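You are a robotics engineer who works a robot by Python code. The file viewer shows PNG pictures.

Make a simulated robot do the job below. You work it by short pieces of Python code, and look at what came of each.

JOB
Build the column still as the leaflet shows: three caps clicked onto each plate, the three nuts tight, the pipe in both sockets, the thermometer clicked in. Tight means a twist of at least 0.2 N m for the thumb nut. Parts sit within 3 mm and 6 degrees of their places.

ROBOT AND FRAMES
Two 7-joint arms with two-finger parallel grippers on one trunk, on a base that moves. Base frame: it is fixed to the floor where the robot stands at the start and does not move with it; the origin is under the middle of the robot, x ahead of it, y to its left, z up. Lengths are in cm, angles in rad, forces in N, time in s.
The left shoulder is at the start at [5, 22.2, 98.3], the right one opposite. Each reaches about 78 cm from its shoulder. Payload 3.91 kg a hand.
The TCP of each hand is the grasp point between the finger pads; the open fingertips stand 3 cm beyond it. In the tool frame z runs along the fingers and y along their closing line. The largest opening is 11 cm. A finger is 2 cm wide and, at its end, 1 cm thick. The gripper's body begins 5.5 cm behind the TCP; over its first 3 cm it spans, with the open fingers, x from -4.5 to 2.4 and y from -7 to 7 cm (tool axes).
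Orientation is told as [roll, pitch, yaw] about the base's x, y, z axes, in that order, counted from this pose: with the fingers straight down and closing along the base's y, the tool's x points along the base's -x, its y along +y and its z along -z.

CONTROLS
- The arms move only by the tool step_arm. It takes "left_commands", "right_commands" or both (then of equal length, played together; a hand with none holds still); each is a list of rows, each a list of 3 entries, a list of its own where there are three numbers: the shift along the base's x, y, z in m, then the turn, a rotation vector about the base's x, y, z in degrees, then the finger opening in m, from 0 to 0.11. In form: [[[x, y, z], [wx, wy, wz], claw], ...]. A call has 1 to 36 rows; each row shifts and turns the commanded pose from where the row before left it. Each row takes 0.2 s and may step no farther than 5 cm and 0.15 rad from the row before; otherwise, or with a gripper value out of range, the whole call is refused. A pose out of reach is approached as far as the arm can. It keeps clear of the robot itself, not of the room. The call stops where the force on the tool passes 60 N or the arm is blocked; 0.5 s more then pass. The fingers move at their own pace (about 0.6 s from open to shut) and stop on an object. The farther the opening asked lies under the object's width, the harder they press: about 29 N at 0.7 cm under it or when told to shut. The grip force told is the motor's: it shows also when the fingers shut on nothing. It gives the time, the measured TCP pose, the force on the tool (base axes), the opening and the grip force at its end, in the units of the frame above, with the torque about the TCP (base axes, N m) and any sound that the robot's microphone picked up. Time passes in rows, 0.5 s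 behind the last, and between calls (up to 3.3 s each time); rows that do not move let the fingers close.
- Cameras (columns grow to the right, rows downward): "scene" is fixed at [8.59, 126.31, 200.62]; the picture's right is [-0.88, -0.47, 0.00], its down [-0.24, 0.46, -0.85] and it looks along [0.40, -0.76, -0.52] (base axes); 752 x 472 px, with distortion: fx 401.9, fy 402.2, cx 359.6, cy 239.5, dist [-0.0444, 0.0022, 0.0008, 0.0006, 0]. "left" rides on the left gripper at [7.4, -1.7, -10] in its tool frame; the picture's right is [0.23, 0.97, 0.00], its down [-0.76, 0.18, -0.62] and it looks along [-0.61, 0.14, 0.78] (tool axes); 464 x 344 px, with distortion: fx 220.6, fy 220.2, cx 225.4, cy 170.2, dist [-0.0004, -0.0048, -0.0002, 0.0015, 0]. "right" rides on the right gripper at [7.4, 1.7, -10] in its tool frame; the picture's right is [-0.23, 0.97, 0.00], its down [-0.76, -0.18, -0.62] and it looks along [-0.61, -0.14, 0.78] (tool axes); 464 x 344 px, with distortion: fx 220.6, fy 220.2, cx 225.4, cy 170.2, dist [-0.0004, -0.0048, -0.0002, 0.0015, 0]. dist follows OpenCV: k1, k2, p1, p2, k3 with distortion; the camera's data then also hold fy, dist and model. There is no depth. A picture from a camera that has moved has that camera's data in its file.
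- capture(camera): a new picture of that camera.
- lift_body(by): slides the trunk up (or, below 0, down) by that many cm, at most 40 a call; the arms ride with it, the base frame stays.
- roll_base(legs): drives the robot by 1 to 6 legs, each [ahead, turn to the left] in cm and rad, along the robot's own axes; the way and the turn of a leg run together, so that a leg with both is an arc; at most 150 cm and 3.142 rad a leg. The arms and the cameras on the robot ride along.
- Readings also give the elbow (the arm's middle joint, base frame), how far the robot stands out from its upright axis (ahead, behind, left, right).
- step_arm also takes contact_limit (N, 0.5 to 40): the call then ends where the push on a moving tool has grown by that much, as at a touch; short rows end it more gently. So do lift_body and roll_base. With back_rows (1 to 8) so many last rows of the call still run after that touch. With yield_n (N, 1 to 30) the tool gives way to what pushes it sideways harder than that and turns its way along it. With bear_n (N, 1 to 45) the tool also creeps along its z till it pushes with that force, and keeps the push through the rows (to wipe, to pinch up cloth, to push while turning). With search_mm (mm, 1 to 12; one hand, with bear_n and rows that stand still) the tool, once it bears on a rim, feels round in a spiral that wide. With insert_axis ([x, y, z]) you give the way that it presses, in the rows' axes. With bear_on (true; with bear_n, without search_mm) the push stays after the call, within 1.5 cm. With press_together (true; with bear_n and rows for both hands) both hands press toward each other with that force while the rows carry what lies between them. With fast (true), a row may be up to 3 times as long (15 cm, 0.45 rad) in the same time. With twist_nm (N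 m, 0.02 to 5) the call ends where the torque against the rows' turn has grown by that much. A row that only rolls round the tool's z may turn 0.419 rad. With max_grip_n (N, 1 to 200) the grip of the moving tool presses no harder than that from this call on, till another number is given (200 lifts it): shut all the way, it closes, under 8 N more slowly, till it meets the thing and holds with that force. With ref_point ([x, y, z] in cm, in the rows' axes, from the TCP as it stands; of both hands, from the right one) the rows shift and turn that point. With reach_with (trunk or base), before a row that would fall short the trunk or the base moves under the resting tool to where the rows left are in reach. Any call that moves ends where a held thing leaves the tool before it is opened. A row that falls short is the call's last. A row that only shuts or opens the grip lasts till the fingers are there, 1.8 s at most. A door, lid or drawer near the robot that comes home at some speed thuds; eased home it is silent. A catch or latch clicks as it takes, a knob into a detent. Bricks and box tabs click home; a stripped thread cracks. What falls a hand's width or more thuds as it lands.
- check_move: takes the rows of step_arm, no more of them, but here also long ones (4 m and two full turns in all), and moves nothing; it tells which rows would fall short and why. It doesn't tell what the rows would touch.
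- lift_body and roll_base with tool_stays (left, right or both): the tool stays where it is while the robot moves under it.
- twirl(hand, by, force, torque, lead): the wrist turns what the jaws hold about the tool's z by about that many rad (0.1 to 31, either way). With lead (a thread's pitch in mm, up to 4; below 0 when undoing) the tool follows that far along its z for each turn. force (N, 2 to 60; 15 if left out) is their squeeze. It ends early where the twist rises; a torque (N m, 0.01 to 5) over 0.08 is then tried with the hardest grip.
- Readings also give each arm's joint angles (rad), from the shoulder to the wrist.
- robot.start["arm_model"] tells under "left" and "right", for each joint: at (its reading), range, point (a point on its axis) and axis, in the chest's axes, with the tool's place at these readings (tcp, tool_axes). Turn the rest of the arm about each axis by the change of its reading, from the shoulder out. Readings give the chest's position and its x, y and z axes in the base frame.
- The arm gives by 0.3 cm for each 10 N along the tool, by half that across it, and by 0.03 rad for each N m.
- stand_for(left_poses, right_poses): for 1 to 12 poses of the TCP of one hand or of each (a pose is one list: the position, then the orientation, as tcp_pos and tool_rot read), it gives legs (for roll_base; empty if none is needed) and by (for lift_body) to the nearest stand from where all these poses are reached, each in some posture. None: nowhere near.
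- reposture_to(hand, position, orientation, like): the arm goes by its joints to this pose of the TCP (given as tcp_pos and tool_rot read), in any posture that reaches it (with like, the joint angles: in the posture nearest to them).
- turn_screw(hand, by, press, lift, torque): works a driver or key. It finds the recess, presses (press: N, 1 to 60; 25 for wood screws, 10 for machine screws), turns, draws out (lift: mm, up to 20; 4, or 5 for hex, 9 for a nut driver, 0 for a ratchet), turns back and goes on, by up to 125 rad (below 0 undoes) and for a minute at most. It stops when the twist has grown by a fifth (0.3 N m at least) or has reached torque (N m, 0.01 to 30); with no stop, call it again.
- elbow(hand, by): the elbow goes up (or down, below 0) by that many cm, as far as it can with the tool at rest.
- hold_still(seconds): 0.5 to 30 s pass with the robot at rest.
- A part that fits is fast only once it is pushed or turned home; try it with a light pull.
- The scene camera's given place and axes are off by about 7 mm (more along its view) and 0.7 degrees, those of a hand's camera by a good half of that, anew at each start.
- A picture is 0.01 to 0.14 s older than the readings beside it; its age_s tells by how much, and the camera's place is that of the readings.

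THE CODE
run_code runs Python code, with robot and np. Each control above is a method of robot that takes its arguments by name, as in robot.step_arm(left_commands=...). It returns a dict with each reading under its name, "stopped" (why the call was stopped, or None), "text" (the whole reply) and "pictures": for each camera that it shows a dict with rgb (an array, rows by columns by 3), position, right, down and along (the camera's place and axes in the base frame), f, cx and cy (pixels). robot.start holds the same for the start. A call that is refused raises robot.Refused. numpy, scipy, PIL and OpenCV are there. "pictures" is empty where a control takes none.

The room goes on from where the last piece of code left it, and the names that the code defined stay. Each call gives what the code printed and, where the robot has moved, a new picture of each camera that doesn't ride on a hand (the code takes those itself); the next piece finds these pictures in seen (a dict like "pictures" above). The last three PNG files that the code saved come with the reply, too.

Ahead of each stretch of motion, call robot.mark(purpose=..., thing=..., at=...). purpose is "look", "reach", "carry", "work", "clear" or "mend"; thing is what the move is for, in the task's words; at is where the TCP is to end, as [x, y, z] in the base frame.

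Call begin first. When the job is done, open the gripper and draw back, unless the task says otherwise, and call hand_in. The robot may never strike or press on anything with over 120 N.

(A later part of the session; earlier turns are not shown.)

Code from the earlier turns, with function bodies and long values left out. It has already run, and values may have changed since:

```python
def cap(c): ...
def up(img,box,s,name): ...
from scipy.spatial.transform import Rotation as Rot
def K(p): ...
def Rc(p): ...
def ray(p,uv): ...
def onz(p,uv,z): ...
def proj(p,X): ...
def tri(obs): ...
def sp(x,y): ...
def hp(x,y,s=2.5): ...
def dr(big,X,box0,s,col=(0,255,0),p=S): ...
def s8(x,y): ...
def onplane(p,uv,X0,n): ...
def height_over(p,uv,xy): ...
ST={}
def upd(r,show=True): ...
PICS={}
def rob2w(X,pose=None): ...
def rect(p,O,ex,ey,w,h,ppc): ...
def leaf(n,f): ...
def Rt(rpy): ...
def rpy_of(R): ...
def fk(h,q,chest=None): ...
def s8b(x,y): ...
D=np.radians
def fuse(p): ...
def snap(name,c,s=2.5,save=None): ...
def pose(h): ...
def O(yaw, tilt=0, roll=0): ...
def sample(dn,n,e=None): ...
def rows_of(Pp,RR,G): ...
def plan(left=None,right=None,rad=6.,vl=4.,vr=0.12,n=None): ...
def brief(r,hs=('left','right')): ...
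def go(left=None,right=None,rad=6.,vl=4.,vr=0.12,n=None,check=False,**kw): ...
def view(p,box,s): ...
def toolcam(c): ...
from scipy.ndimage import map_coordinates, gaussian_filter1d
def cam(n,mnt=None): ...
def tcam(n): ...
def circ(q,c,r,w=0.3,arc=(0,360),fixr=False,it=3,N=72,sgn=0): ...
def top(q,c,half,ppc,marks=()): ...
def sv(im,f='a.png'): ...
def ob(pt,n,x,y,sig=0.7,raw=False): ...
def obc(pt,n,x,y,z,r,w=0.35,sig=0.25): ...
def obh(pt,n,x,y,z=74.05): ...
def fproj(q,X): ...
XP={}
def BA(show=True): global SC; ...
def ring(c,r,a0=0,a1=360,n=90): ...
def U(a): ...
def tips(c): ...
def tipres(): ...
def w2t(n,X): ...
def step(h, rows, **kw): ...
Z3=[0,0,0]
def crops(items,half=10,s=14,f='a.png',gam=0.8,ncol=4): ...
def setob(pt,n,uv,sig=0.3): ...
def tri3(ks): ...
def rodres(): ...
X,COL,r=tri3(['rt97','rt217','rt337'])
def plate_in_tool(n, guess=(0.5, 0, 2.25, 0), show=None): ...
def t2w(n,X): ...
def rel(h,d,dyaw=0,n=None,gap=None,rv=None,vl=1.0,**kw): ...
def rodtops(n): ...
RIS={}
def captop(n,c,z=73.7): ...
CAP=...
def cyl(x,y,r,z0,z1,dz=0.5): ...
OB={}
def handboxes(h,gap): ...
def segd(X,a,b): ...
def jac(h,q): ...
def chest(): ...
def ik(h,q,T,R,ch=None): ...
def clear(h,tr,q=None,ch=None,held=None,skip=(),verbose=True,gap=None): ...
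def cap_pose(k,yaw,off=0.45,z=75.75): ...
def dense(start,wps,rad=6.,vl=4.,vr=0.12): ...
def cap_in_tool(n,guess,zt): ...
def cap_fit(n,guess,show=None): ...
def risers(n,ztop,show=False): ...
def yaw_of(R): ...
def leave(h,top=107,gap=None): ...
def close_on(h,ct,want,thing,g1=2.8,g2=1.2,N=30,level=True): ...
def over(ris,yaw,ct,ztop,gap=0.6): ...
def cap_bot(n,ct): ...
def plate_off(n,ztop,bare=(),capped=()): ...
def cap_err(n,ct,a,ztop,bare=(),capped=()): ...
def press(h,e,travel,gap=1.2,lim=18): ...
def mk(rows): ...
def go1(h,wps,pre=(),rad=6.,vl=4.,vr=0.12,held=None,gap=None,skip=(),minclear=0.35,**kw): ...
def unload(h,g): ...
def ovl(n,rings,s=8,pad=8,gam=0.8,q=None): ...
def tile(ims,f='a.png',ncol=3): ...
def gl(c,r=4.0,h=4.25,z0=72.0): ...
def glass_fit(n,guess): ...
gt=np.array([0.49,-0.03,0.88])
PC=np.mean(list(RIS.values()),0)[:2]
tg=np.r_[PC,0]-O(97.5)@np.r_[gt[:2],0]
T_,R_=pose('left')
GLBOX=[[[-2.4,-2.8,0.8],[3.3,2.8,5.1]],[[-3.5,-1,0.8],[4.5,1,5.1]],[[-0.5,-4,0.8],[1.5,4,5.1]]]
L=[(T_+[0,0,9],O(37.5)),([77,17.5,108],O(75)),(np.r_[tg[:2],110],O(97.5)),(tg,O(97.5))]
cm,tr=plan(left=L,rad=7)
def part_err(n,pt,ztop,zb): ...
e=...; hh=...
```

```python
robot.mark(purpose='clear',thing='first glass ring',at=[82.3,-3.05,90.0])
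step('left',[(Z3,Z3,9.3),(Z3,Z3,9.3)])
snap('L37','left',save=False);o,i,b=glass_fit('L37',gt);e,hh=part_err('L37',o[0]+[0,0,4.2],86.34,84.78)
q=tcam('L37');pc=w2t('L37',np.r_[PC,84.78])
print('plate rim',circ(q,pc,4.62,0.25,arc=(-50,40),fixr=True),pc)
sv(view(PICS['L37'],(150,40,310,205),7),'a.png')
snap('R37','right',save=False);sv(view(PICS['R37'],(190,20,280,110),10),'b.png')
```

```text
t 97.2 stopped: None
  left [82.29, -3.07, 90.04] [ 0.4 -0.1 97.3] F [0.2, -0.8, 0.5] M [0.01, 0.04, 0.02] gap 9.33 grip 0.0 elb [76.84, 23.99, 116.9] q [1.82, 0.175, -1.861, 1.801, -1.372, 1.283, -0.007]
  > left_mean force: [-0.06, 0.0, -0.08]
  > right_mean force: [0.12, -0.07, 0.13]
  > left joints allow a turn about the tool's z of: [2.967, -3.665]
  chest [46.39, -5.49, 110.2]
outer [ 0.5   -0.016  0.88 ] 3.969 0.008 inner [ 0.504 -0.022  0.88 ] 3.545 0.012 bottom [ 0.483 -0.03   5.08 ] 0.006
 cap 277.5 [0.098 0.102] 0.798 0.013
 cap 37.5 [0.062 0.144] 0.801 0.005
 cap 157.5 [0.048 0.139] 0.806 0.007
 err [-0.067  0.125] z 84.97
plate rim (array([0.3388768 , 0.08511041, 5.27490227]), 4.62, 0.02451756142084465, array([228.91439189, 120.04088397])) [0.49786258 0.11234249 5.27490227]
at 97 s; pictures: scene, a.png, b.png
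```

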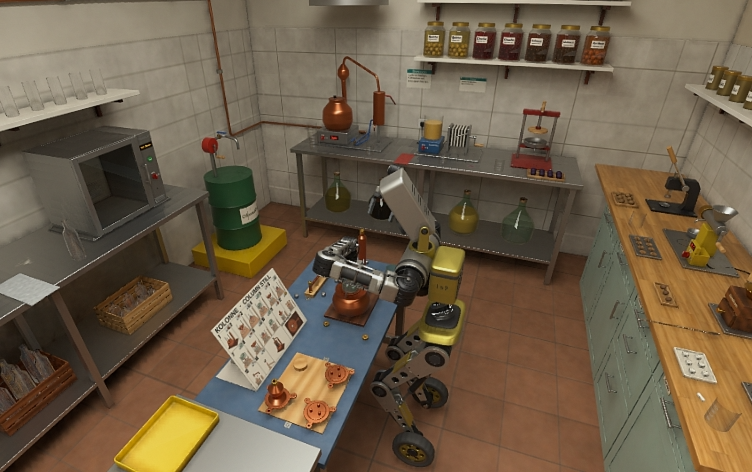

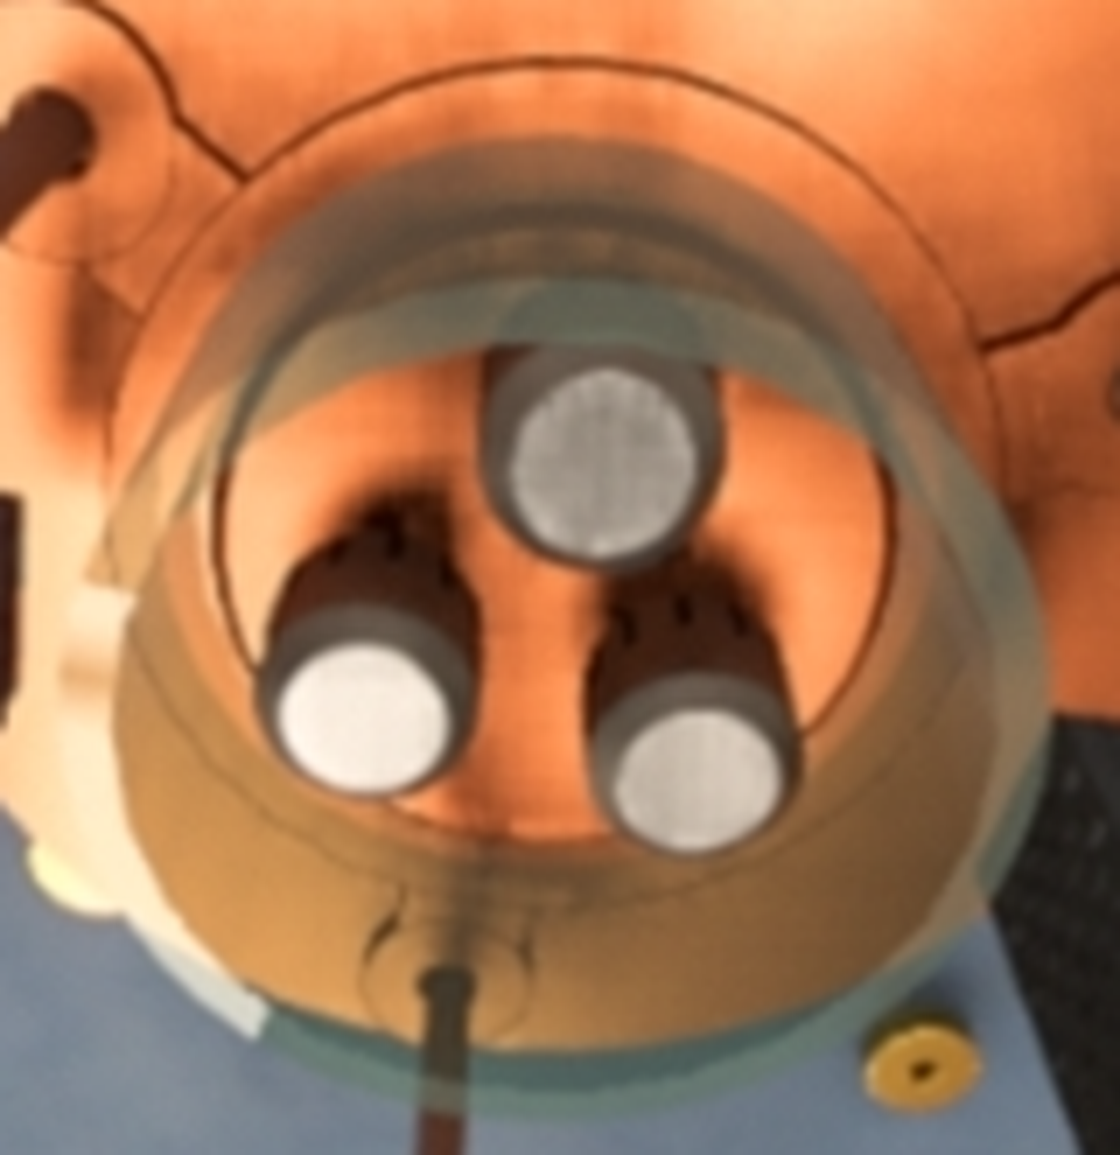

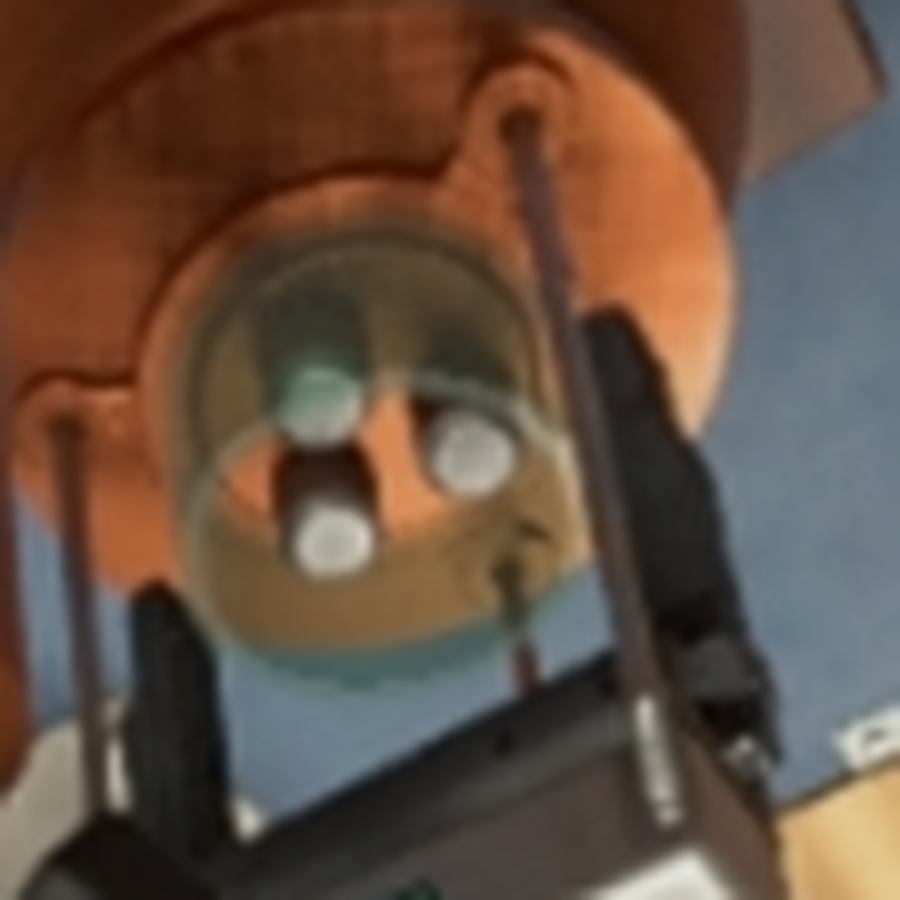

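```python
OB['stack']=cyl(*COL[:2],4.05,84.8,89.15,1);del OB['glassA']
cA=np.mean([XP['A0'],XP['A1'],XP['A2']],0);tg=cA+0.45*U(97.5);tg[2]=76.3
L=leave('left',gap=9.3)+[([73,20,104],O(97.5),11),(tg+[0,0,8],O(97.5),11),(tg,O(97.5),11)]
robot.mark(purpose='reach',thing='second plate',at=tg.tolist())
go1('left',L,skip=('stack',))
p=snap('L38','left');print(p['T'],tg);pt,H=plate_in_tool('L38',(0.45,0,p['T'][2]-74.52,0))
```

```text
left clear {'rt97': (0.7, 0), 'rt337': (0.7, 0), 'rt217': (0.8, 3), 'cond': (2.9, 4), 'boiler': (3.0, 0), 'rt97/arm': (5.2, 0), 'rt337/arm': (5.9, 0)} ikerr 0.0002 q [ 1.61  1.63 -2.21  2.2  -1.95  1.1  -0.91] elbow [ 44.6  46.7 109. ]
t 102.1 stopped: None
  left [67.36, 35.67, 76.11] [ 0.   0.3 97.8] F [0.3, -0.8, 0.6] M [-0.01, 0.03, 0.02] gap 10.93 grip 0.0 elb [44.47, 46.96, 108.8] q [1.492, 1.642, -2.084, 2.203, -1.939, 1.098, -0.913]
  > left joints allow a turn about the tool's z of: [2.094, -3.84]
  chest [46.35, -5.39, 109.84]
[67.38735154 35.64978202 76.13146368] [67.43192996 35.52357131 76.3       ]
plate in tool [ 0.721 -0.15   1.611  0.704] res px [ 0.09 -0.2  -0.1   0.02  0.05  0.12] r [np.float64(0.37), np.float64(0.39), np.float64(0.36)]
at 102 s; pictures: scene, l.png
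```

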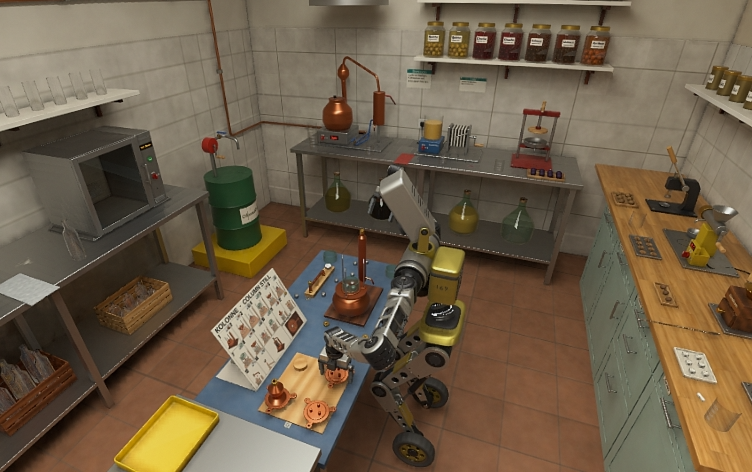

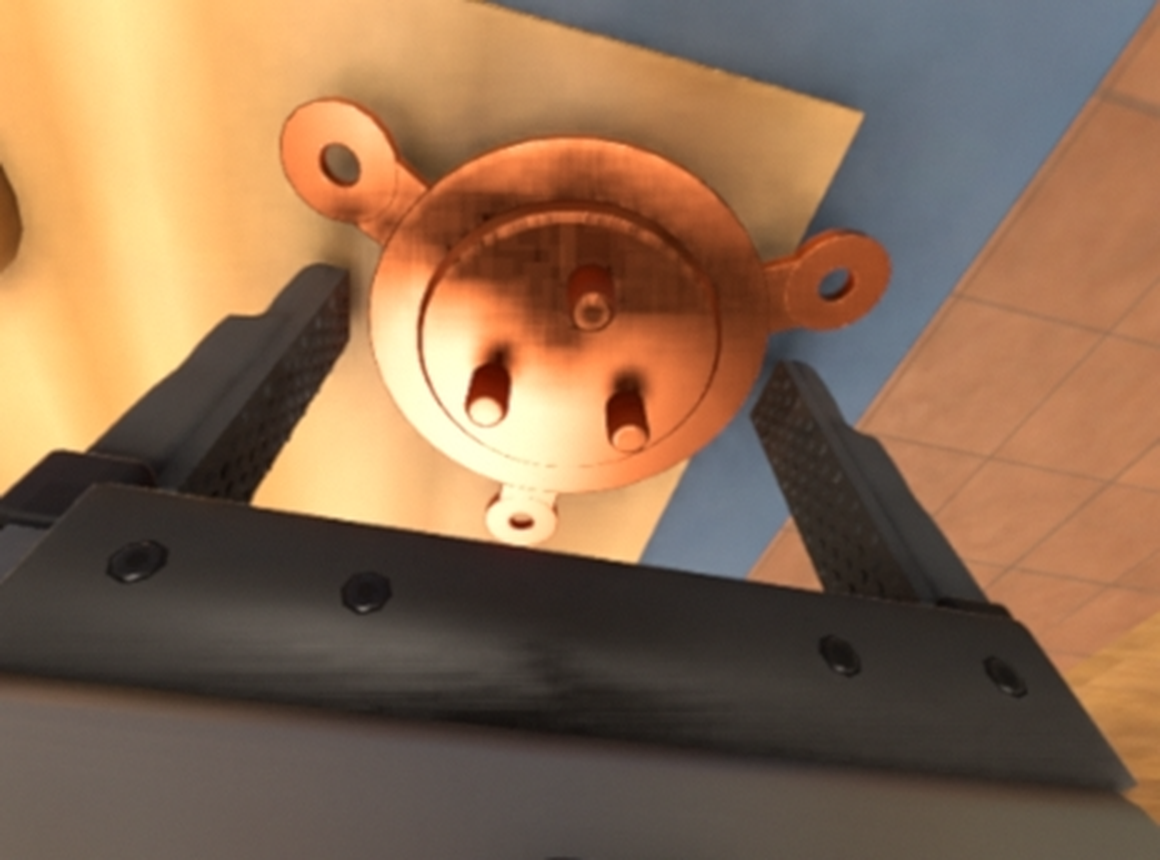

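```python
close_on('left',pt[:3],[0.45,0,1.8],'second plate',g1=10.4,g2=8.3,N=30)
p=snap('L39','left',save=False);pt,H=plate_in_tool('L39',(0.45,0,1.8,0.5))
PLBOX=[[[-6.8,-1.2,1.7],[5.2,1.2,2.6]],[[-3,-4.6,1.7],[4,4.6,2.6]],[[2.3,-6.4,1.7],[4.7,6.4,2.4]]]
yaw=97.5+pt[3];tg=COL-O(yaw)@np.r_[pt[:2],0];tg[2]=100.23+pt[2]+3.0;T_,R_=pose('left')
L=[(T_+[0,0,9],O(yaw)),([72,25,106.5],O(yaw)),(np.r_[tg[:2],106.5],O(yaw)),(tg,O(yaw))]
cm,tr=plan(left=L,rad=8,vl=3.5);clear('left',tr['left'],held=PLBOX,gap=9.2);print(tr['left'][0].round(1).tolist())
```

```text
t 102.9 stopped: None
  left [67.61, 35.37, 76.3] [-0.2 -0.4 97.9] F [-0.5, -0.5, -0.5] M [0.05, 0.0, 0.01] gap 9.18 grip 23.2 elb [44.74, 46.92, 108.63] q [1.491, 1.628, -2.08, 2.215, -1.958, 1.108, -0.881]
  > left_mean force: [-0.2, -0.63, 0.16]
  > right_mean force: [-0.11, 0.03, -0.21]
  > left joints allow a turn about the tool's z of: [2.094, -3.84]
  chest [46.36, -5.38, 109.84]
plate in tool [ 0.552 -0.022  1.713  0.792] res px [ 0.1   0.54  0.17 -0.2  -0.27 -0.16] r [np.float64(0.37), np.float64(0.39), np.float64(0.36)]
left clear {'rt97': (1.8, 20), 'rt217': (1.9, 20), 'rt337': (1.9, 20)} ikerr 0.0002 q [ 1.99  0.21 -1.56  1.7  -1.15  1.61 -0.05] elbow [ 74.8  24.8 121.9]
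[[67.6, 35.4, 76.3], [67.6, 35.4, 77.2], [67.6, 35.4, 79.2], [67.7, 35.2, 82.0], [68.0, 34.6, 85.3], [68.4, 33.6, 88.5], [68.9, 32.3, 91.5], [69.5, 30.9, 94.5], [70.1, 29.4, 97.4], [70.8, 27.9, 100.4], [71.5, 26.0, 103.0], [72.5, 23.5, 105.0], [73.6, 20.6, 106.2], [74.7, 17.5, 106.5], [75.9, 14.3, 106.5], [77.0, 11.2, 106.5], [78.2, 8.0, 106.5], [79.3, 4.9, 106.5], [80.5, 1.7, 106.5], [81.4, -1.0, 106.2], [82.1, -2.7, 105.8], [82.2, -3.0, 104.9]]
at 103 s; pictures: scene
```

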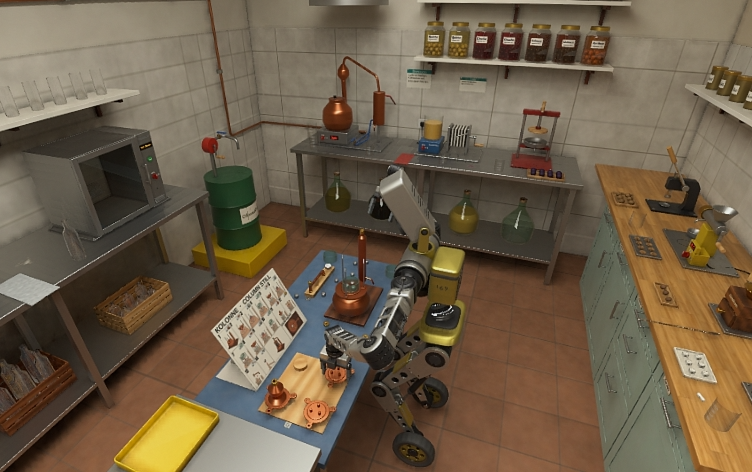

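```python
robot.mark(purpose='carry',thing='second plate',at=[tg[0],tg[1],91.3])
go(left=L,rad=8,vl=3.5)
def rod_obs(n,k,z0,z1,d0=(0,0),N=14):
    q=cam(n);img=q['rgb'].astype(float);out=[]
    X=XP[k][:2]+np.array(d0);v=X-q['position'][:2];nrm=np.array([-v[1],v[0],0])/np.linalg.norm(v)
    for z in np.linspace(z0,z1,N):
        s=np.linspace(-0.7,0.7,71);uv=proj(q,np.r_[X,z]+s[:,None]*nrm)
        if uv.min()<2 or uv[:,0].max()>img.shape[1]-3 or uv[:,1].max()>img.shape[0]-3: continue
        I=np.stack([map_coordinates(img[...,j],[uv[:,1],uv[:,0]],order=3) for j in range(3)],-1)
        g=np.linalg.norm(gaussian_filter1d(I,1.5,axis=0,order=1,mode='nearest'),axis=1)
        best=max(((min(g[i],g[i+w])+0.3*(g[i]+g[i+w]),i,w) for w in range(26,33) for i in range(3,68-w)))
        out.append((s[best[1]]+s[best[1]+best[2]])/2)
    out=np.array(out);return nrm[:2],np.median(out)+nrm[:2]@np.array(d0),np.median(np.abs(out-np.median(out))),len(out)
def col_off(n,spans):
    o=[rod_obs(n,k,*z) for k,z in spans.items()]
    d=np.linalg.lstsq(np.array([a[0] for a in o]),np.array([a[1] for a in o]),rcond=None)[0]
    print(' rods',[(round(a[1],3),round(a[2],3),a[3]) for a in o],'shift',d.round(3));return d
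for n in('L6','L7','L8','L9'):
    d=col_off(n,{'rt217':(88,95),'rt337':(87,93)});print(n,'col in tool',w2t(n,np.r_[COL[:2]+d,PICS[n]['T'][2]-2.16]).round(3))
snap('L40','left');pt,H=plate_in_tool('L40',pt)
d=col_off('L40',{'rt217':(88,96),'rt337':(87,94)});pw=t2w('L40',pt[:3]);e=COL[:2]+d-pw[:2];print(e,pw,'yaw err',97.5-(yaw_of(PICS['L40']['R'])-pt[3]))
```

```text
t 107.5 stopped: None
  left [81.98, -3.1, 105.04] [-0.1  0.4 98.4] F [0.2, -0.3, -3.0] M [0.0, 0.03, 0.0] gap 9.18 grip 23.7 elb [74.65, 24.94, 122.71] q [2.011, 0.209, -1.581, 1.71, -1.136, 1.588, -0.047]
  > left joints allow a turn about the tool's z of: [2.967, -3.665]
  chest [46.46, -5.52, 110.17]
 rods [(np.float64(0.0), np.float64(0.01), 14), (np.float64(0.02), np.float64(0.0), 14)] shift [-0.019  0.008]
L6 col in tool [ 0.332 -0.053  2.146]
 rods [(np.float64(0.09), np.float64(0.0), 14), (np.float64(0.0), np.float64(0.005), 14)] shift [-0.055 -0.075]
L7 col in tool [ 0.577 -0.057  2.16 ]
 rods [(np.float64(-0.02), np.float64(0.0), 14), (np.float64(-0.01), np.float64(0.0), 14)] shift [0.022 0.013]
L8 col in tool [ 5.32e-01 -2.00e-03  2.16e+00]
 rods [(np.float64(-0.04), np.float64(0.0), 14), (np.float64(-0.02), np.float64(0.0), 14)] shift [0.043 0.026]
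L9 col in tool [ 0.429 -0.122  2.16 ]
plate in tool [ 0.546 -0.027  1.724  0.819] res px [ 0.06  0.3   0.09 -0.11 -0.15 -0.09] r [np.float64(0.37), np.float64(0.39), np.float64(0.37)]
 rods [(np.float64(0.035), np.float64(0.005), 14), (np.float64(-0.04), np.float64(0.005), 14)] shift [ 0.017 -0.044]
[0.17455625 0.06212625] [ 82.1053304   -3.62594555 103.3343839 ] yaw err -0.05711621586240767
at 107 s; pictures: scene, l.png
```

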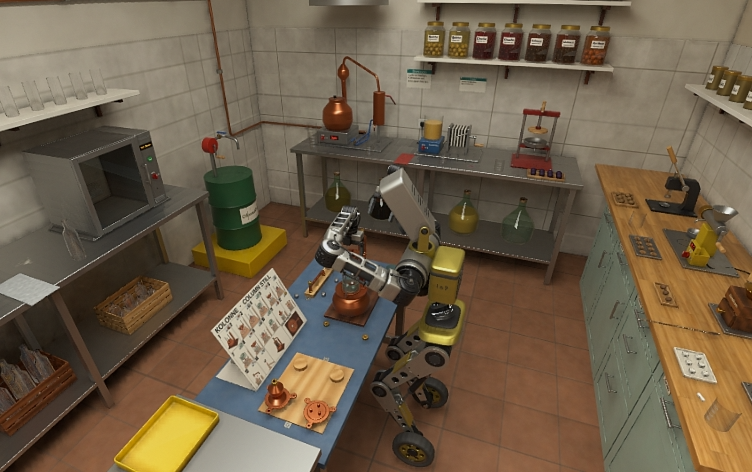

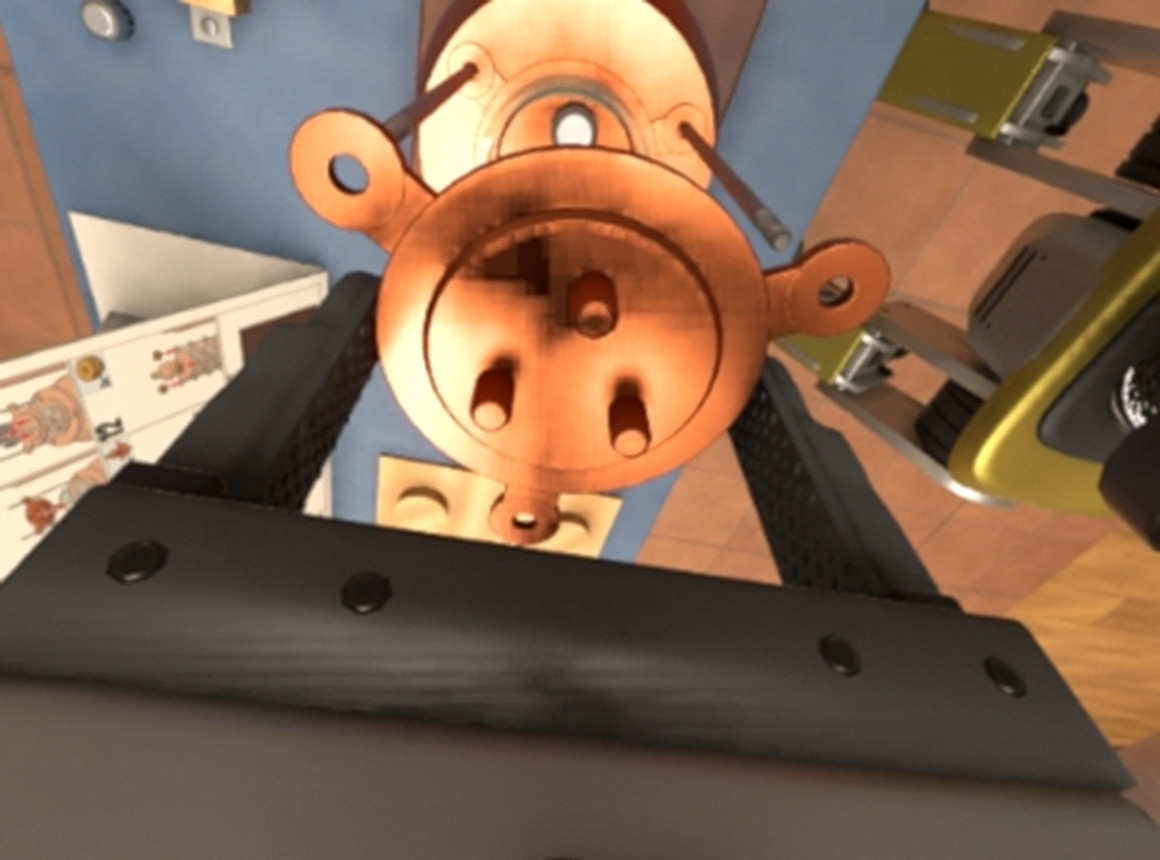

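```python
def plate_err(n,pt,spans):
    d=col_off(n,spans);pw=t2w(n,pt[:3]);e=COL[:2]+d-pw[:2];print(' plate err',e.round(3),'top z',pw[2].round(2));return e,pw[2]
rel('left',[e[0],e[1],-(pw[2]-0.45-100.23-0.45)],vl=0.7)
snap('L41','left',save=False);e,z=plate_err('L41',pt,{'rt217':(88,95),'rt337':(87,93)})
if np.linalg.norm(e)<0.25:
    step('left',[([e[0],e[1],-0.1],Z3,8.3),([0,0,-0.2],Z3,8.3)]+[([0,0,-0.35],Z3,8.3)]*4,contact_limit=5)
    snap('L42','left');e,z=plate_err('L42',pt,{'rt217':(88,93),'rt337':(87,91)});rodtops('L42')
    print('holes',H.round(3))
```

```text
t 108.8 stopped: None
  left [82.12, -3.08, 102.95] [-0.1  0.4 98.4] F [0.5, 0.2, -3.6] M [0.05, -0.02, 0.0] gap 9.18 grip 23.5 elb [75.21, 25.14, 121.75] q [1.974, 0.215, -1.609, 1.74, -1.176, 1.55, -0.037]
  > left joints allow a turn about the tool's z of: [2.967, -3.665]
  chest [46.44, -5.53, 110.17]
 rods [(np.float64(-0.03), np.float64(0.01), 14), (np.float64(-0.01), np.float64(0.0), 14)] shift [0.028 0.022]
 plate err [0.025 0.008] top z 101.19
t 110.4 stopped: None
  left [82.24, -3.12, 101.2] [-0.1  0.4 98.4] F [-0.3, -0.6, -3.1] M [0.02, -0.01, 0.03] gap 9.18 grip 23.3 elb [75.12, 25.11, 120.85] q [1.944, 0.215, -1.634, 1.758, -1.21, 1.52, -0.028]
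  > left joints allow a turn about the tool's z of: [2.967, -3.665]
  chest [46.45, -5.53, 110.17]
 rods [(np.float64(0.04), np.float64(0.0), 14), (np.float64(-0.1), np.float64(0.0), 14)] shift [ 0.074 -0.07 ]
 plate err [-0.089 -0.008] top z 99.41
rod tops in tool [[3.451, 5.291, 0.918], [3.616, -5.112, 0.942]] mid [3.534 0.089 0.93 ] yaw 0.91
holes [[-5.46  -0.113  1.724]
 [ 3.624 -5.186  1.724]
 [ 3.475  5.217  1.724]]
at 110 s; pictures: scene, l.png
```

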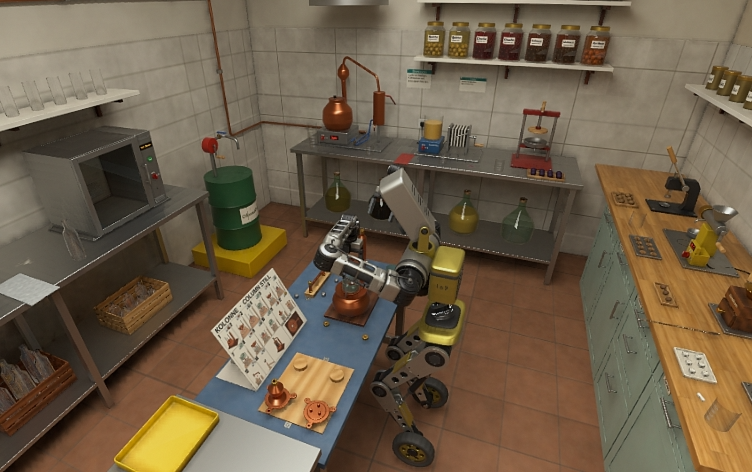

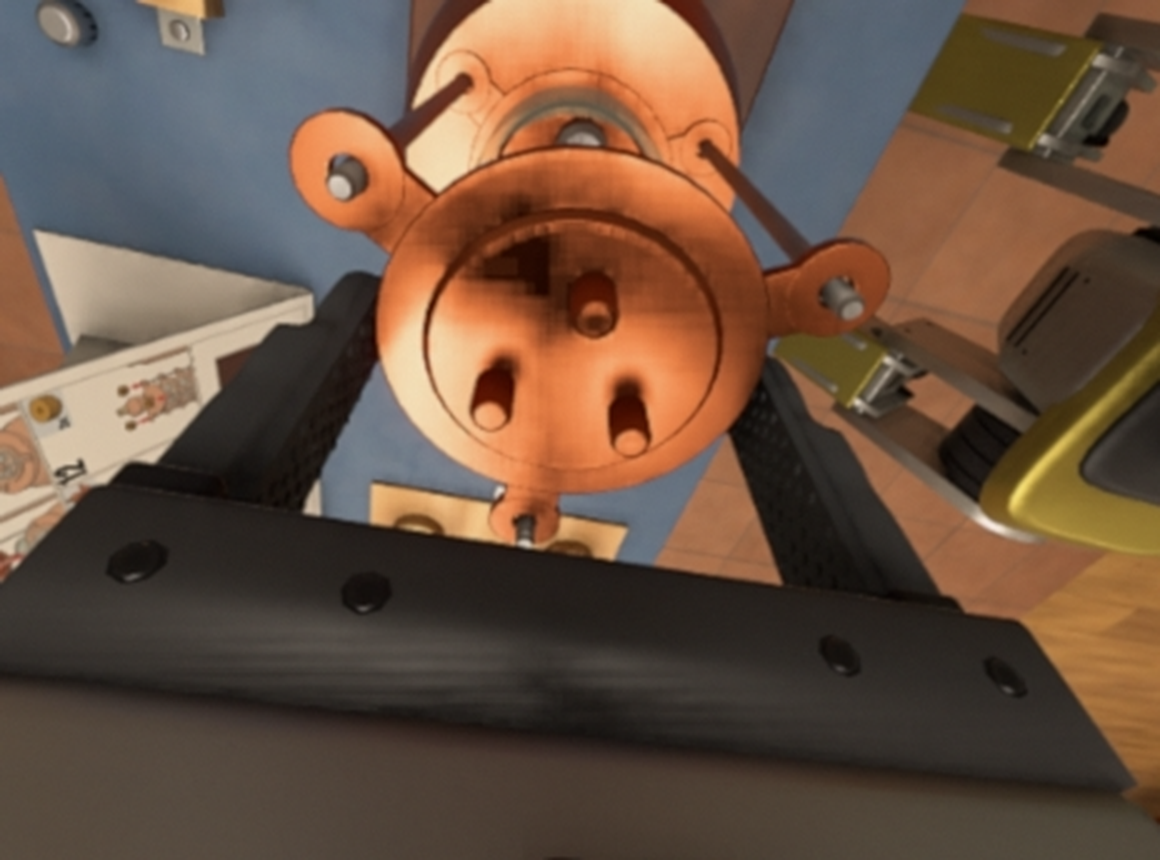

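```python
rows=[([-0.07,-0.01,-0.1],Z3,8.3),([0,0,-0.15],Z3,8.3)]+[([0,0,-0.3],Z3,8.3)]*3+[([0,0,-0.5],Z3,8.3)]*15+[([0,0,-0.3],Z3,8.3)]*2+[([0,0,-0.15],Z3,8.3)]*7
step('left',rows,contact_limit=7)
snap('L43','left');pt2,H2=plate_in_tool('L43',pt);print(pose('left')[0],t2w('L43',pt[:3]))
snap('R43','right',save=False);sv(view(PICS['R43'],(185,20,295,130),8),'b.png')
```

```text
t 117.0 stopped: stopped in row 29 (left hand): the force on the tool changed by as much as was asked; the commanded pose now lies on the row's line, as far along as the tool got
  left [82.16, -3.11, 91.07] [-0.2  0.5 98.4] F [-0.7, -0.3, -2.5] M [0.01, -0.04, -0.01] gap 9.18 grip 23.7 elb [76.81, 25.16, 116.39] q [1.794, 0.197, -1.792, 1.819, -1.401, 1.344, 0.028]
  > left joints allow a turn about the tool's z of: [2.967, -3.665]
  > stopped in row 29 (left hand): the force on the tool changed by as much as was asked; the commanded pose now lies on the row's line, as far along as the tool got
  chest [46.37, -5.36, 110.05]
plate in tool [ 0.544 -0.03   1.688  0.792] res px [ 0.01 -0.28 -0.1   0.08  0.11  0.11] r [np.float64(0.38), np.float64(0.39), np.float64(0.38)]
[82.22947661 -2.99289863 91.04389653] [82.34418483 -3.53880741 89.3233534 ]
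at 117 s; pictures: scene, l.png, b.png
```

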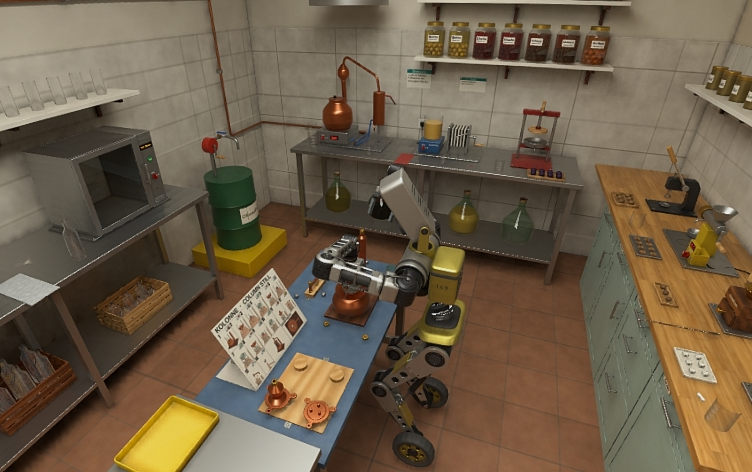

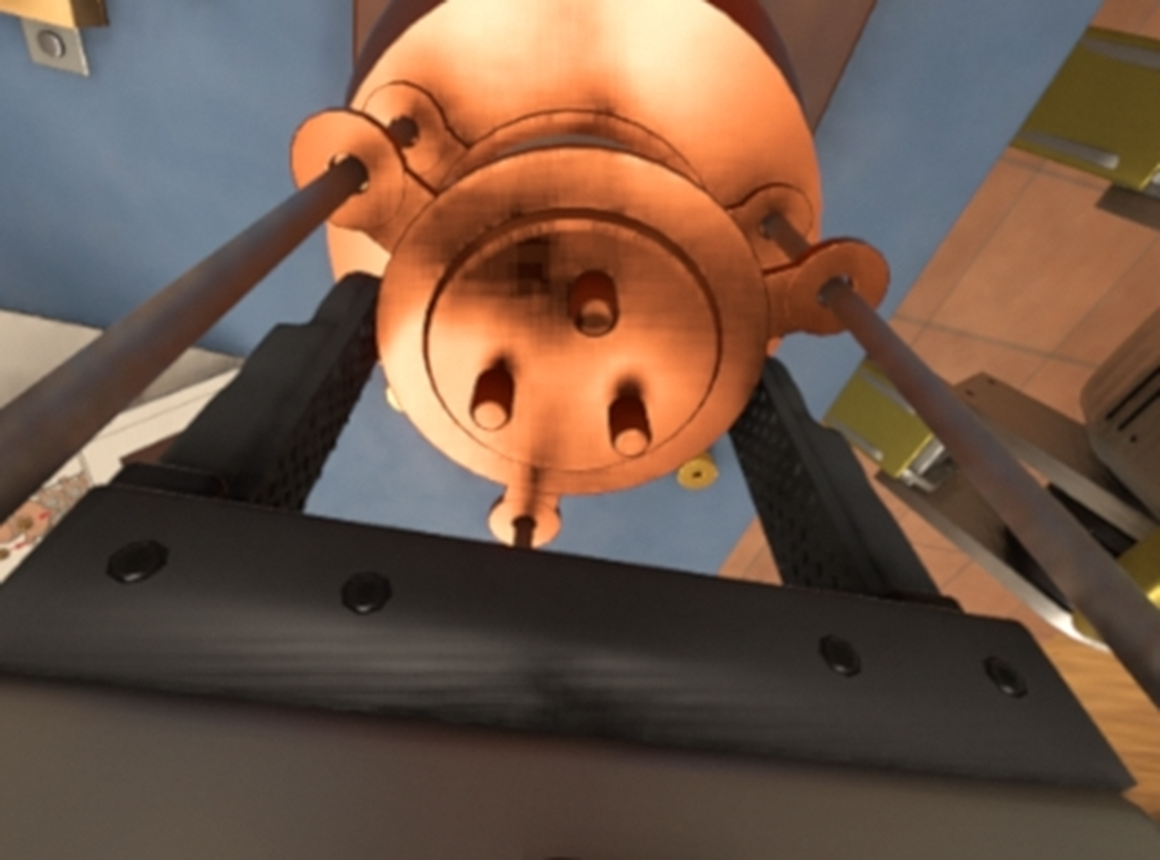

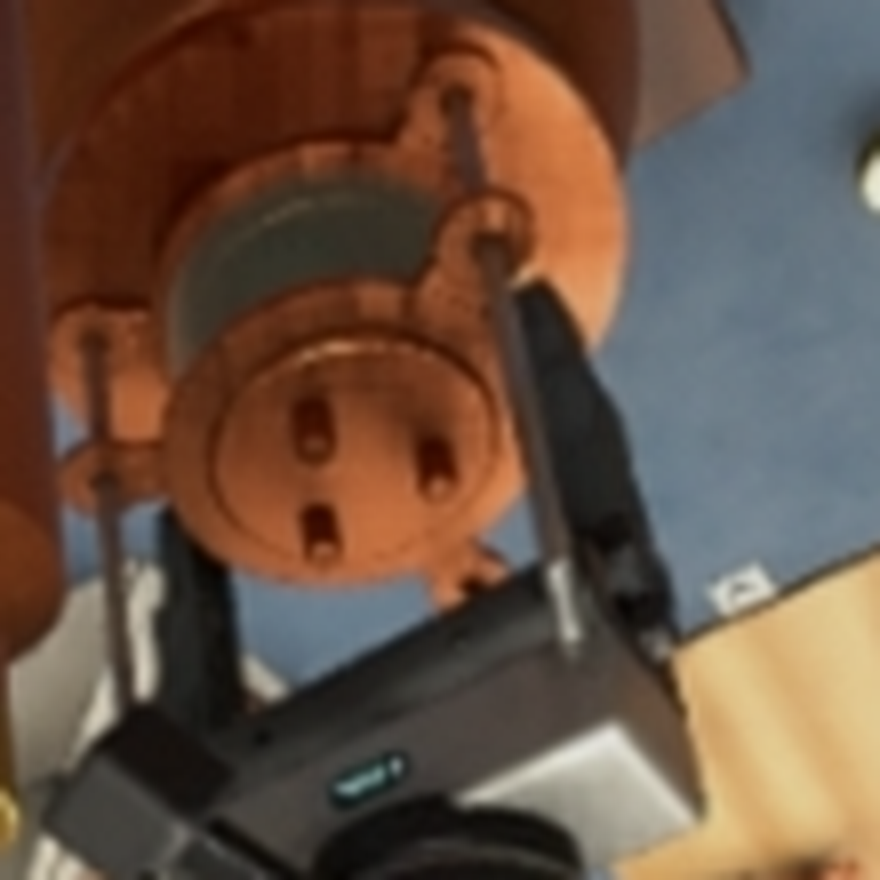

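```python
robot.mark(purpose='clear',thing='second plate',at=[82.2,-3.05,91.05])
step('left',[(Z3,Z3,10.2),(Z3,Z3,10.2)])
snap('L44','left',save=False);pt2,H2=plate_in_tool('L44',pt);pw=t2w('L44',pt2[:3]);print(pw)
d=col_off('L44',{'rt217':(91,97),'rt337':(91,96)})
RT2=pw[2]+1.56;f=risers('L44',RT2)
snap('S4','scene',save=False)
sv(np.hstack([view(PICS['S1'],(400,310,550,472),5),view(PICS['S4'],(345,290,495,472),5)[100:]]),'a.png')
```

```text
t 117.8 stopped: None
  left [82.16, -3.12, 91.08] [-0.2  0.5 98.4] F [0.2, 0.7, 0.1] M [-0.01, 0.01, 0.01] gap 10.18 grip 0.2 elb [76.81, 25.16, 116.39] q [1.792, 0.197, -1.792, 1.819, -1.401, 1.344, 0.028]
  > left_mean force: [0.04, 0.28, -0.55]
  > right_mean force: [-0.2, 0.06, -0.22]
  > left joints allow a turn about the tool's z of: [2.967, -3.665]
  chest [46.36, -5.37, 110.06]
plate in tool [ 0.534 -0.029  1.694  0.807] res px [-0.06 -0.17 -0.04  0.08  0.1   0.03] r [np.float64(0.38), np.float64(0.39), np.float64(0.39)]
[82.34458328 -3.53708542 89.35775877]
 rods [(np.float64(0.0), np.float64(0.01), 13), (np.float64(-0.06), np.float64(0.0), 14)] shift [ 0.058 -0.021]
 riser 277.5 [ 0.096 -0.032  0.   ] r 0.332 rms 0.014
 riser 37.5 [ 0.09  -0.021  0.   ] r 0.344 rms 0.006
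 riser 157.5 [ 0.095 -0.031  0.   ] r 0.365 rms 0.005
at 118 s; pictures: scene, a.png
```

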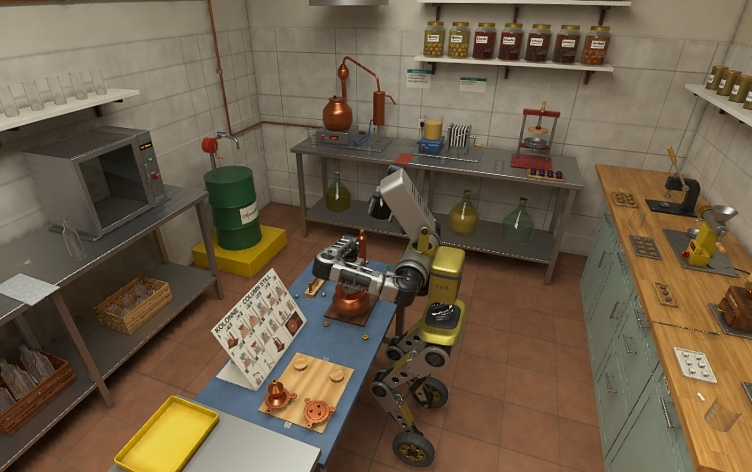

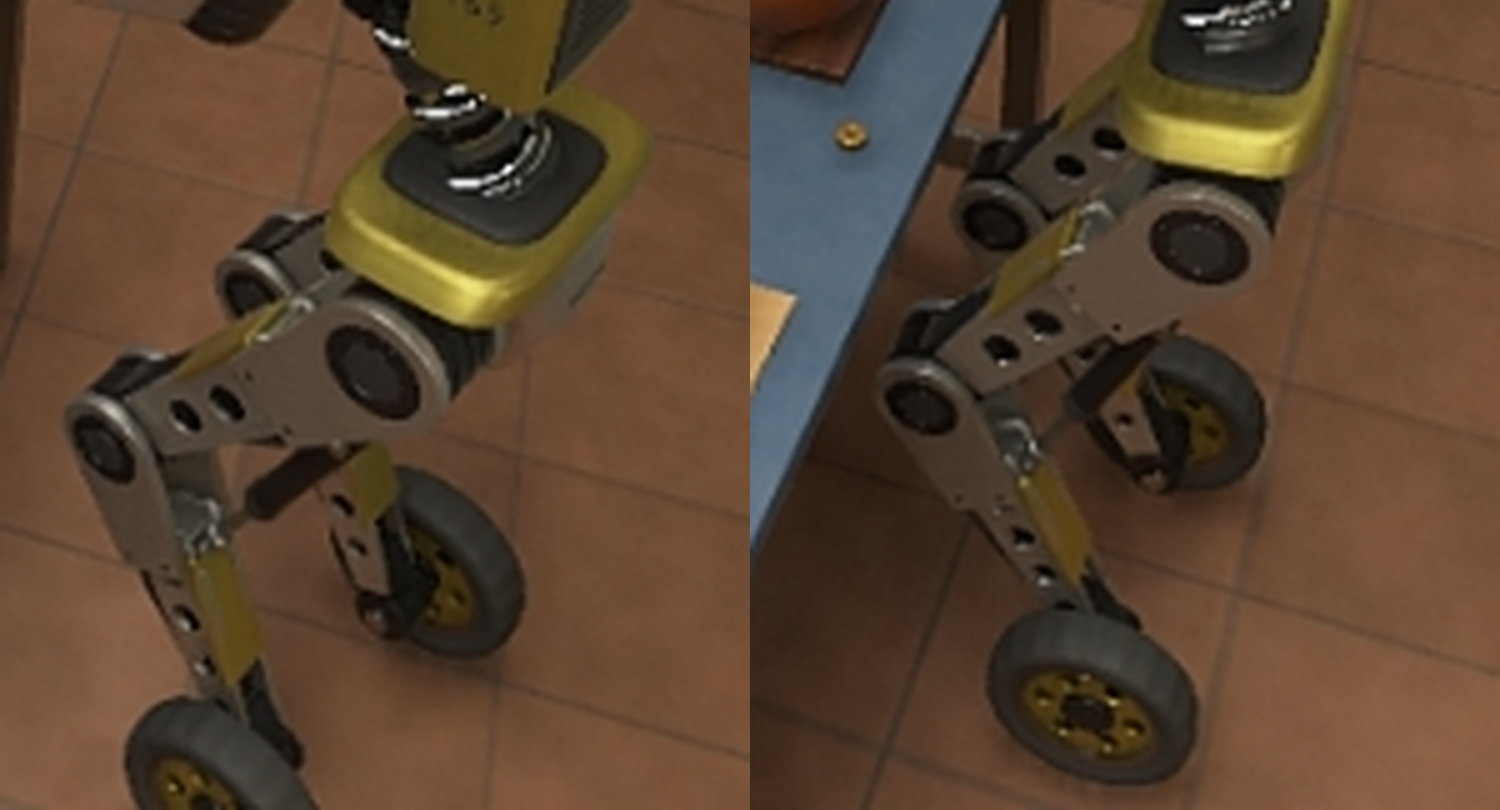

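```python
RIS2={a:np.r_[f[a][0][:2]-d,RT2] for a in f};print(RIS2)
def in_robot(n,pose_):
    q=dict(cam(n));x,y,h=pose_;R=Rot.from_euler('z',-h).as_matrix()
    q['position']=R@(q['position']-[x,y,0])
    for k in('right','down','along'): q[k]=R@q[k]
    return q
qa=in_robot('S1',(21.5,-3.25,-0.298));qb=in_robot('S4',(46.45,-5.5,0.127))
A=lambda x,y:(400+x/5-0.5,310+y/5-0.5);B=lambda x,y:(345+(x-750)/5-0.5,310+y/5-0.5)
for nm,a,b in[('hip',(374,372),(1200,247)),('knee',(104,453),(922,406)),('hole',(227,403),(1043,324)),('coverFL',(328,243),(1120,128)),('thighfront',(262,322),(1070,220))]:
    X,e=tri([(qa,A(*a)),(qb,B(*b))]);print(nm,X.round(1),np.round(e,2))
def mktr(h,start,wps,rad=6,vl=4,vr=0.12):
    d=dense(start,wps,rad,vl,vr);L=d[2][-1];return sample(d,int(np.ceil(L+2.6)))
def chest_at(x,y,h,z=110.1): return np.array([x,y,z]),Rot.from_euler('z',h).as_matrix()
OB['stack']=cyl(*COL[:2],4.6,84.8,89.4,1)
print('caps',[(k,captop('R2',np.array(CAP[k]))[0].round(2)) for k in(6,7,8,9)],captop('L2',np.array(CAP[6]))[0].round(2),[captop('R1',np.array(CAP[k]))[0].round(2) for k in(7,8,9)])
T_,R_=pose('left')
for th in(-25,-32,-40):
    ch=chest_at(46.4,-5.45,0.127+D(th));q=np.array(ST['left_joint angles'])
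    for f_ in np.linspace(0,1,8): q,e=ik('left',q,np.array([82.2,-3.05,106]),O(97.5),chest_at(46.4,-5.45,0.127+D(th)*f_))
    print('theta',th,q.round(2),fk('left',q,ch)[2][[1,3]].round(1))
    for k,yaw in((4,60),(5,90),(6,0),(6,90)):
        tg=cap_pose(k,yaw);tr=mktr('left',(np.array([82.2,-3.05,106]),O(97.5),4),[(np.r_[tg[:2],108],O(yaw),4),(tg,O(yaw),4)])
        print(k,yaw,end=' ');clear('left',tr,q,ch)
```

```text
{277.5: array([82.56030464, -5.44942775, 90.91775877]), 37.5: array([83.80668936, -2.38148916, 90.91775877]), 157.5: array([80.55165962, -2.81942119, 90.91775877])}
hip [-8.5 16.4 74. ] [0.09 0.09]
knee [15.  15.7 42.6] [0.24 0.24]
hole [ 4.5 13.9 56.6] [0.07 0.07]
coverFL [-0.3 10.8 78.5] [0.59 0.59]
thighfront [ 2.7 13.7 69.3] [0.63 0.63]
caps [(6, array([ 99.79, -19.11,  73.7 ])), (7, array([ 94.92, -27.46,  73.7 ])), (8, array([ 98.68, -37.56,  73.7 ])), (9, array([ 93.62, -41.61,  73.7 ]))] [ 99.82 -18.93  73.7 ] [array([ 94.77, -27.43,  73.7 ]), array([ 98.46, -37.49,  73.7 ]), array([ 93.3, -41.4,  73.7])]
theta -25 [ 2.1   0.74 -1.62  2.07 -1.08  1.65  0.21] [[ 57.9  14.2 110.1]
 [ 82.8  25.6 121.8]]
4 60 left clear {'pipe': (1.9, 17), 'rt337': (3.4, 1), 'rt217': (3.9, 0), 'rt97': (4.9, 2)} ikerr 0.0002 q [ 1.36  0.4  -1.77  0.69 -1.48  1.24 -1.48] elbow [ 87.1  15.  103.8]
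5 90 left clear {'boiler': (1.8, 14), 'pipe': (2.0, 14), 'rt337': (3.1, 2), 'rt217': (3.9, 0), 'rt337/arm': (5.3, 14), 'rt97': (5.4, 0)} ikerr 0.0001 q [ 1.45  0.47 -1.9   1.3  -1.58  1.17 -0.4 ] elbow [ 87.3  17.  106.1]
6 0 left clear {'rt337/arm': (-1.5, 24), 'rt97/arm': (-0.8, 24), 'cond': (2.6, 24), 'rt337': (2.7, 3), 'rt217': (3.9, 0), 'rt97': (5.4, 0), 'pipe': (5.9, 24)} ikerr 0.0002 q [ 1.35  0.05 -1.77  0.82 -1.6   1.27 -2.03] elbow [ 85.4   4.8 103.3]
6 90 left clear {'rt337/arm': (-1.9, 16), 'rt97/arm': (-0.6, 16), 'rt337': (2.7, 2), 'rt217': (3.9, 0), 'pipe': (4.2, 16), 'cond': (4.6, 5), 'rt97': (5.4, 0), 'cond/arm': (5.8, 16)} ikerr 0.0002 q [ 1.4   0.   -1.89  0.76 -1.46  1.22 -0.49] elbow [ 85.2   3.5 104.3]
theta -32 [ 2.14  0.89 -1.63  2.17 -1.06  1.68  0.29] [[ 60.2  12.6 110.1]
 [ 85.   25.4 120.9]]
4 60 left clear {'pipe': (1.9, 17), 'rt337': (3.4, 1), 'rt217': (3.9, 0), 'rt97': (4.9, 2)} ikerr 0.0002 q [ 1.38  0.65 -1.8   0.95 -1.5   1.2  -1.36] elbow [ 89.2  17.4 104.9]
5 90 left clear {'boiler': (1.8, 14), 'pipe': (2.0, 14), 'rt337': (3.1, 2), 'rt217': (3.9, 0), 'rt97': (5.4, 0), 'rt337/arm': (5.8, 14)} ikerr 0.0001 q [ 1.46  0.66 -1.92  1.46 -1.61  1.15 -0.32] elbow [ 89.4  17.7 106.7]
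6 0 left clear {'rt337/arm': (0.7, 24), 'rt97/arm': (1.3, 24), 'cond': (2.6, 24), 'rt337': (2.7, 3), 'rt217': (3.9, 0), 'rt97': (5.4, 0), 'pipe': (5.9, 24)} ikerr 0.0002 q [ 1.37  0.27 -1.77  1.06 -1.62  1.26 -1.9 ] elbow [ 88.7   6.3 103.8]
6 90 left clear {'rt337/arm': (0.6, 16), 'rt97/arm': (1.6, 16), 'rt337': (2.7, 2), 'rt217': (3.9, 0), 'pipe': (4.2, 16), 'cond': (4.6, 5), 'rt97': (5.4, 0)} ikerr 0.0001 q [ 1.43  0.23 -1.9   1.01 -1.5   1.19 -0.35] elbow [ 88.7   5.  105.3]
theta -40 [ 2.19  1.08 -1.64  2.28 -1.03  1.74  0.37] [[ 62.6  10.5 110.1]
 [ 87.2  24.8 119.2]]
4 60 left clear {'pipe': (1.9, 17), 'rt337': (3.4, 1), 'rt217': (3.9, 0), 'rt97': (4.9, 2)} ikerr 0.0002 q [ 1.4   0.91 -1.85  1.15 -1.5   1.15 -1.28] elbow [ 91.   18.8 106.3]
5 90 left clear {'boiler': (1.8, 14), 'pipe': (2.0, 14), 'rt337': (3.1, 2), 'rt217': (3.9, 0), 'rt97': (5.4, 0)} ikerr 0.0002 q [ 1.48  0.89 -1.95  1.61 -1.65  1.12 -0.25] elbow [ 91.4  18.1 107.5]
6 0 left clear {'rt97/arm': (2.6, 24), 'rt337/arm': (2.6, 24), 'cond': (2.6, 24), 'rt337': (2.7, 3), 'rt217': (3.9, 0), 'rt97': (5.4, 0), 'pipe': (5.9, 24)} ikerr 0.0002 q [ 1.38  0.51 -1.78  1.27 -1.65  1.23 -1.78] elbow [ 91.7   7.1 104.5]
6 90 left clear {'rt337': (2.7, 2), 'rt337/arm': (2.7, 16), 'rt97/arm': (2.9, 16), 'rt217': (3.9, 0), 'pipe': (4.2, 16), 'cond': (4.6, 5), 'rt97': (5.4, 0)} ikerr 0.0001 q [ 1.45  0.47 -1.91  1.23 -1.54  1.16 -0.23] elbow [ 91.8   5.8 106.1]
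at 118 s; pictures: none, as the robot has not moved
```

```python
tile([view(PICS['R2'],(190,100,310,155),9),view(PICS['R3'],(20,0,160,95),7),view(PICS['L1'],(145,185,240,225),11),view(PICS['L2'],(5,80,125,135),9)],ncol=2)
```

```text
at 118 s; pictures: none, as the robot has not moved
```

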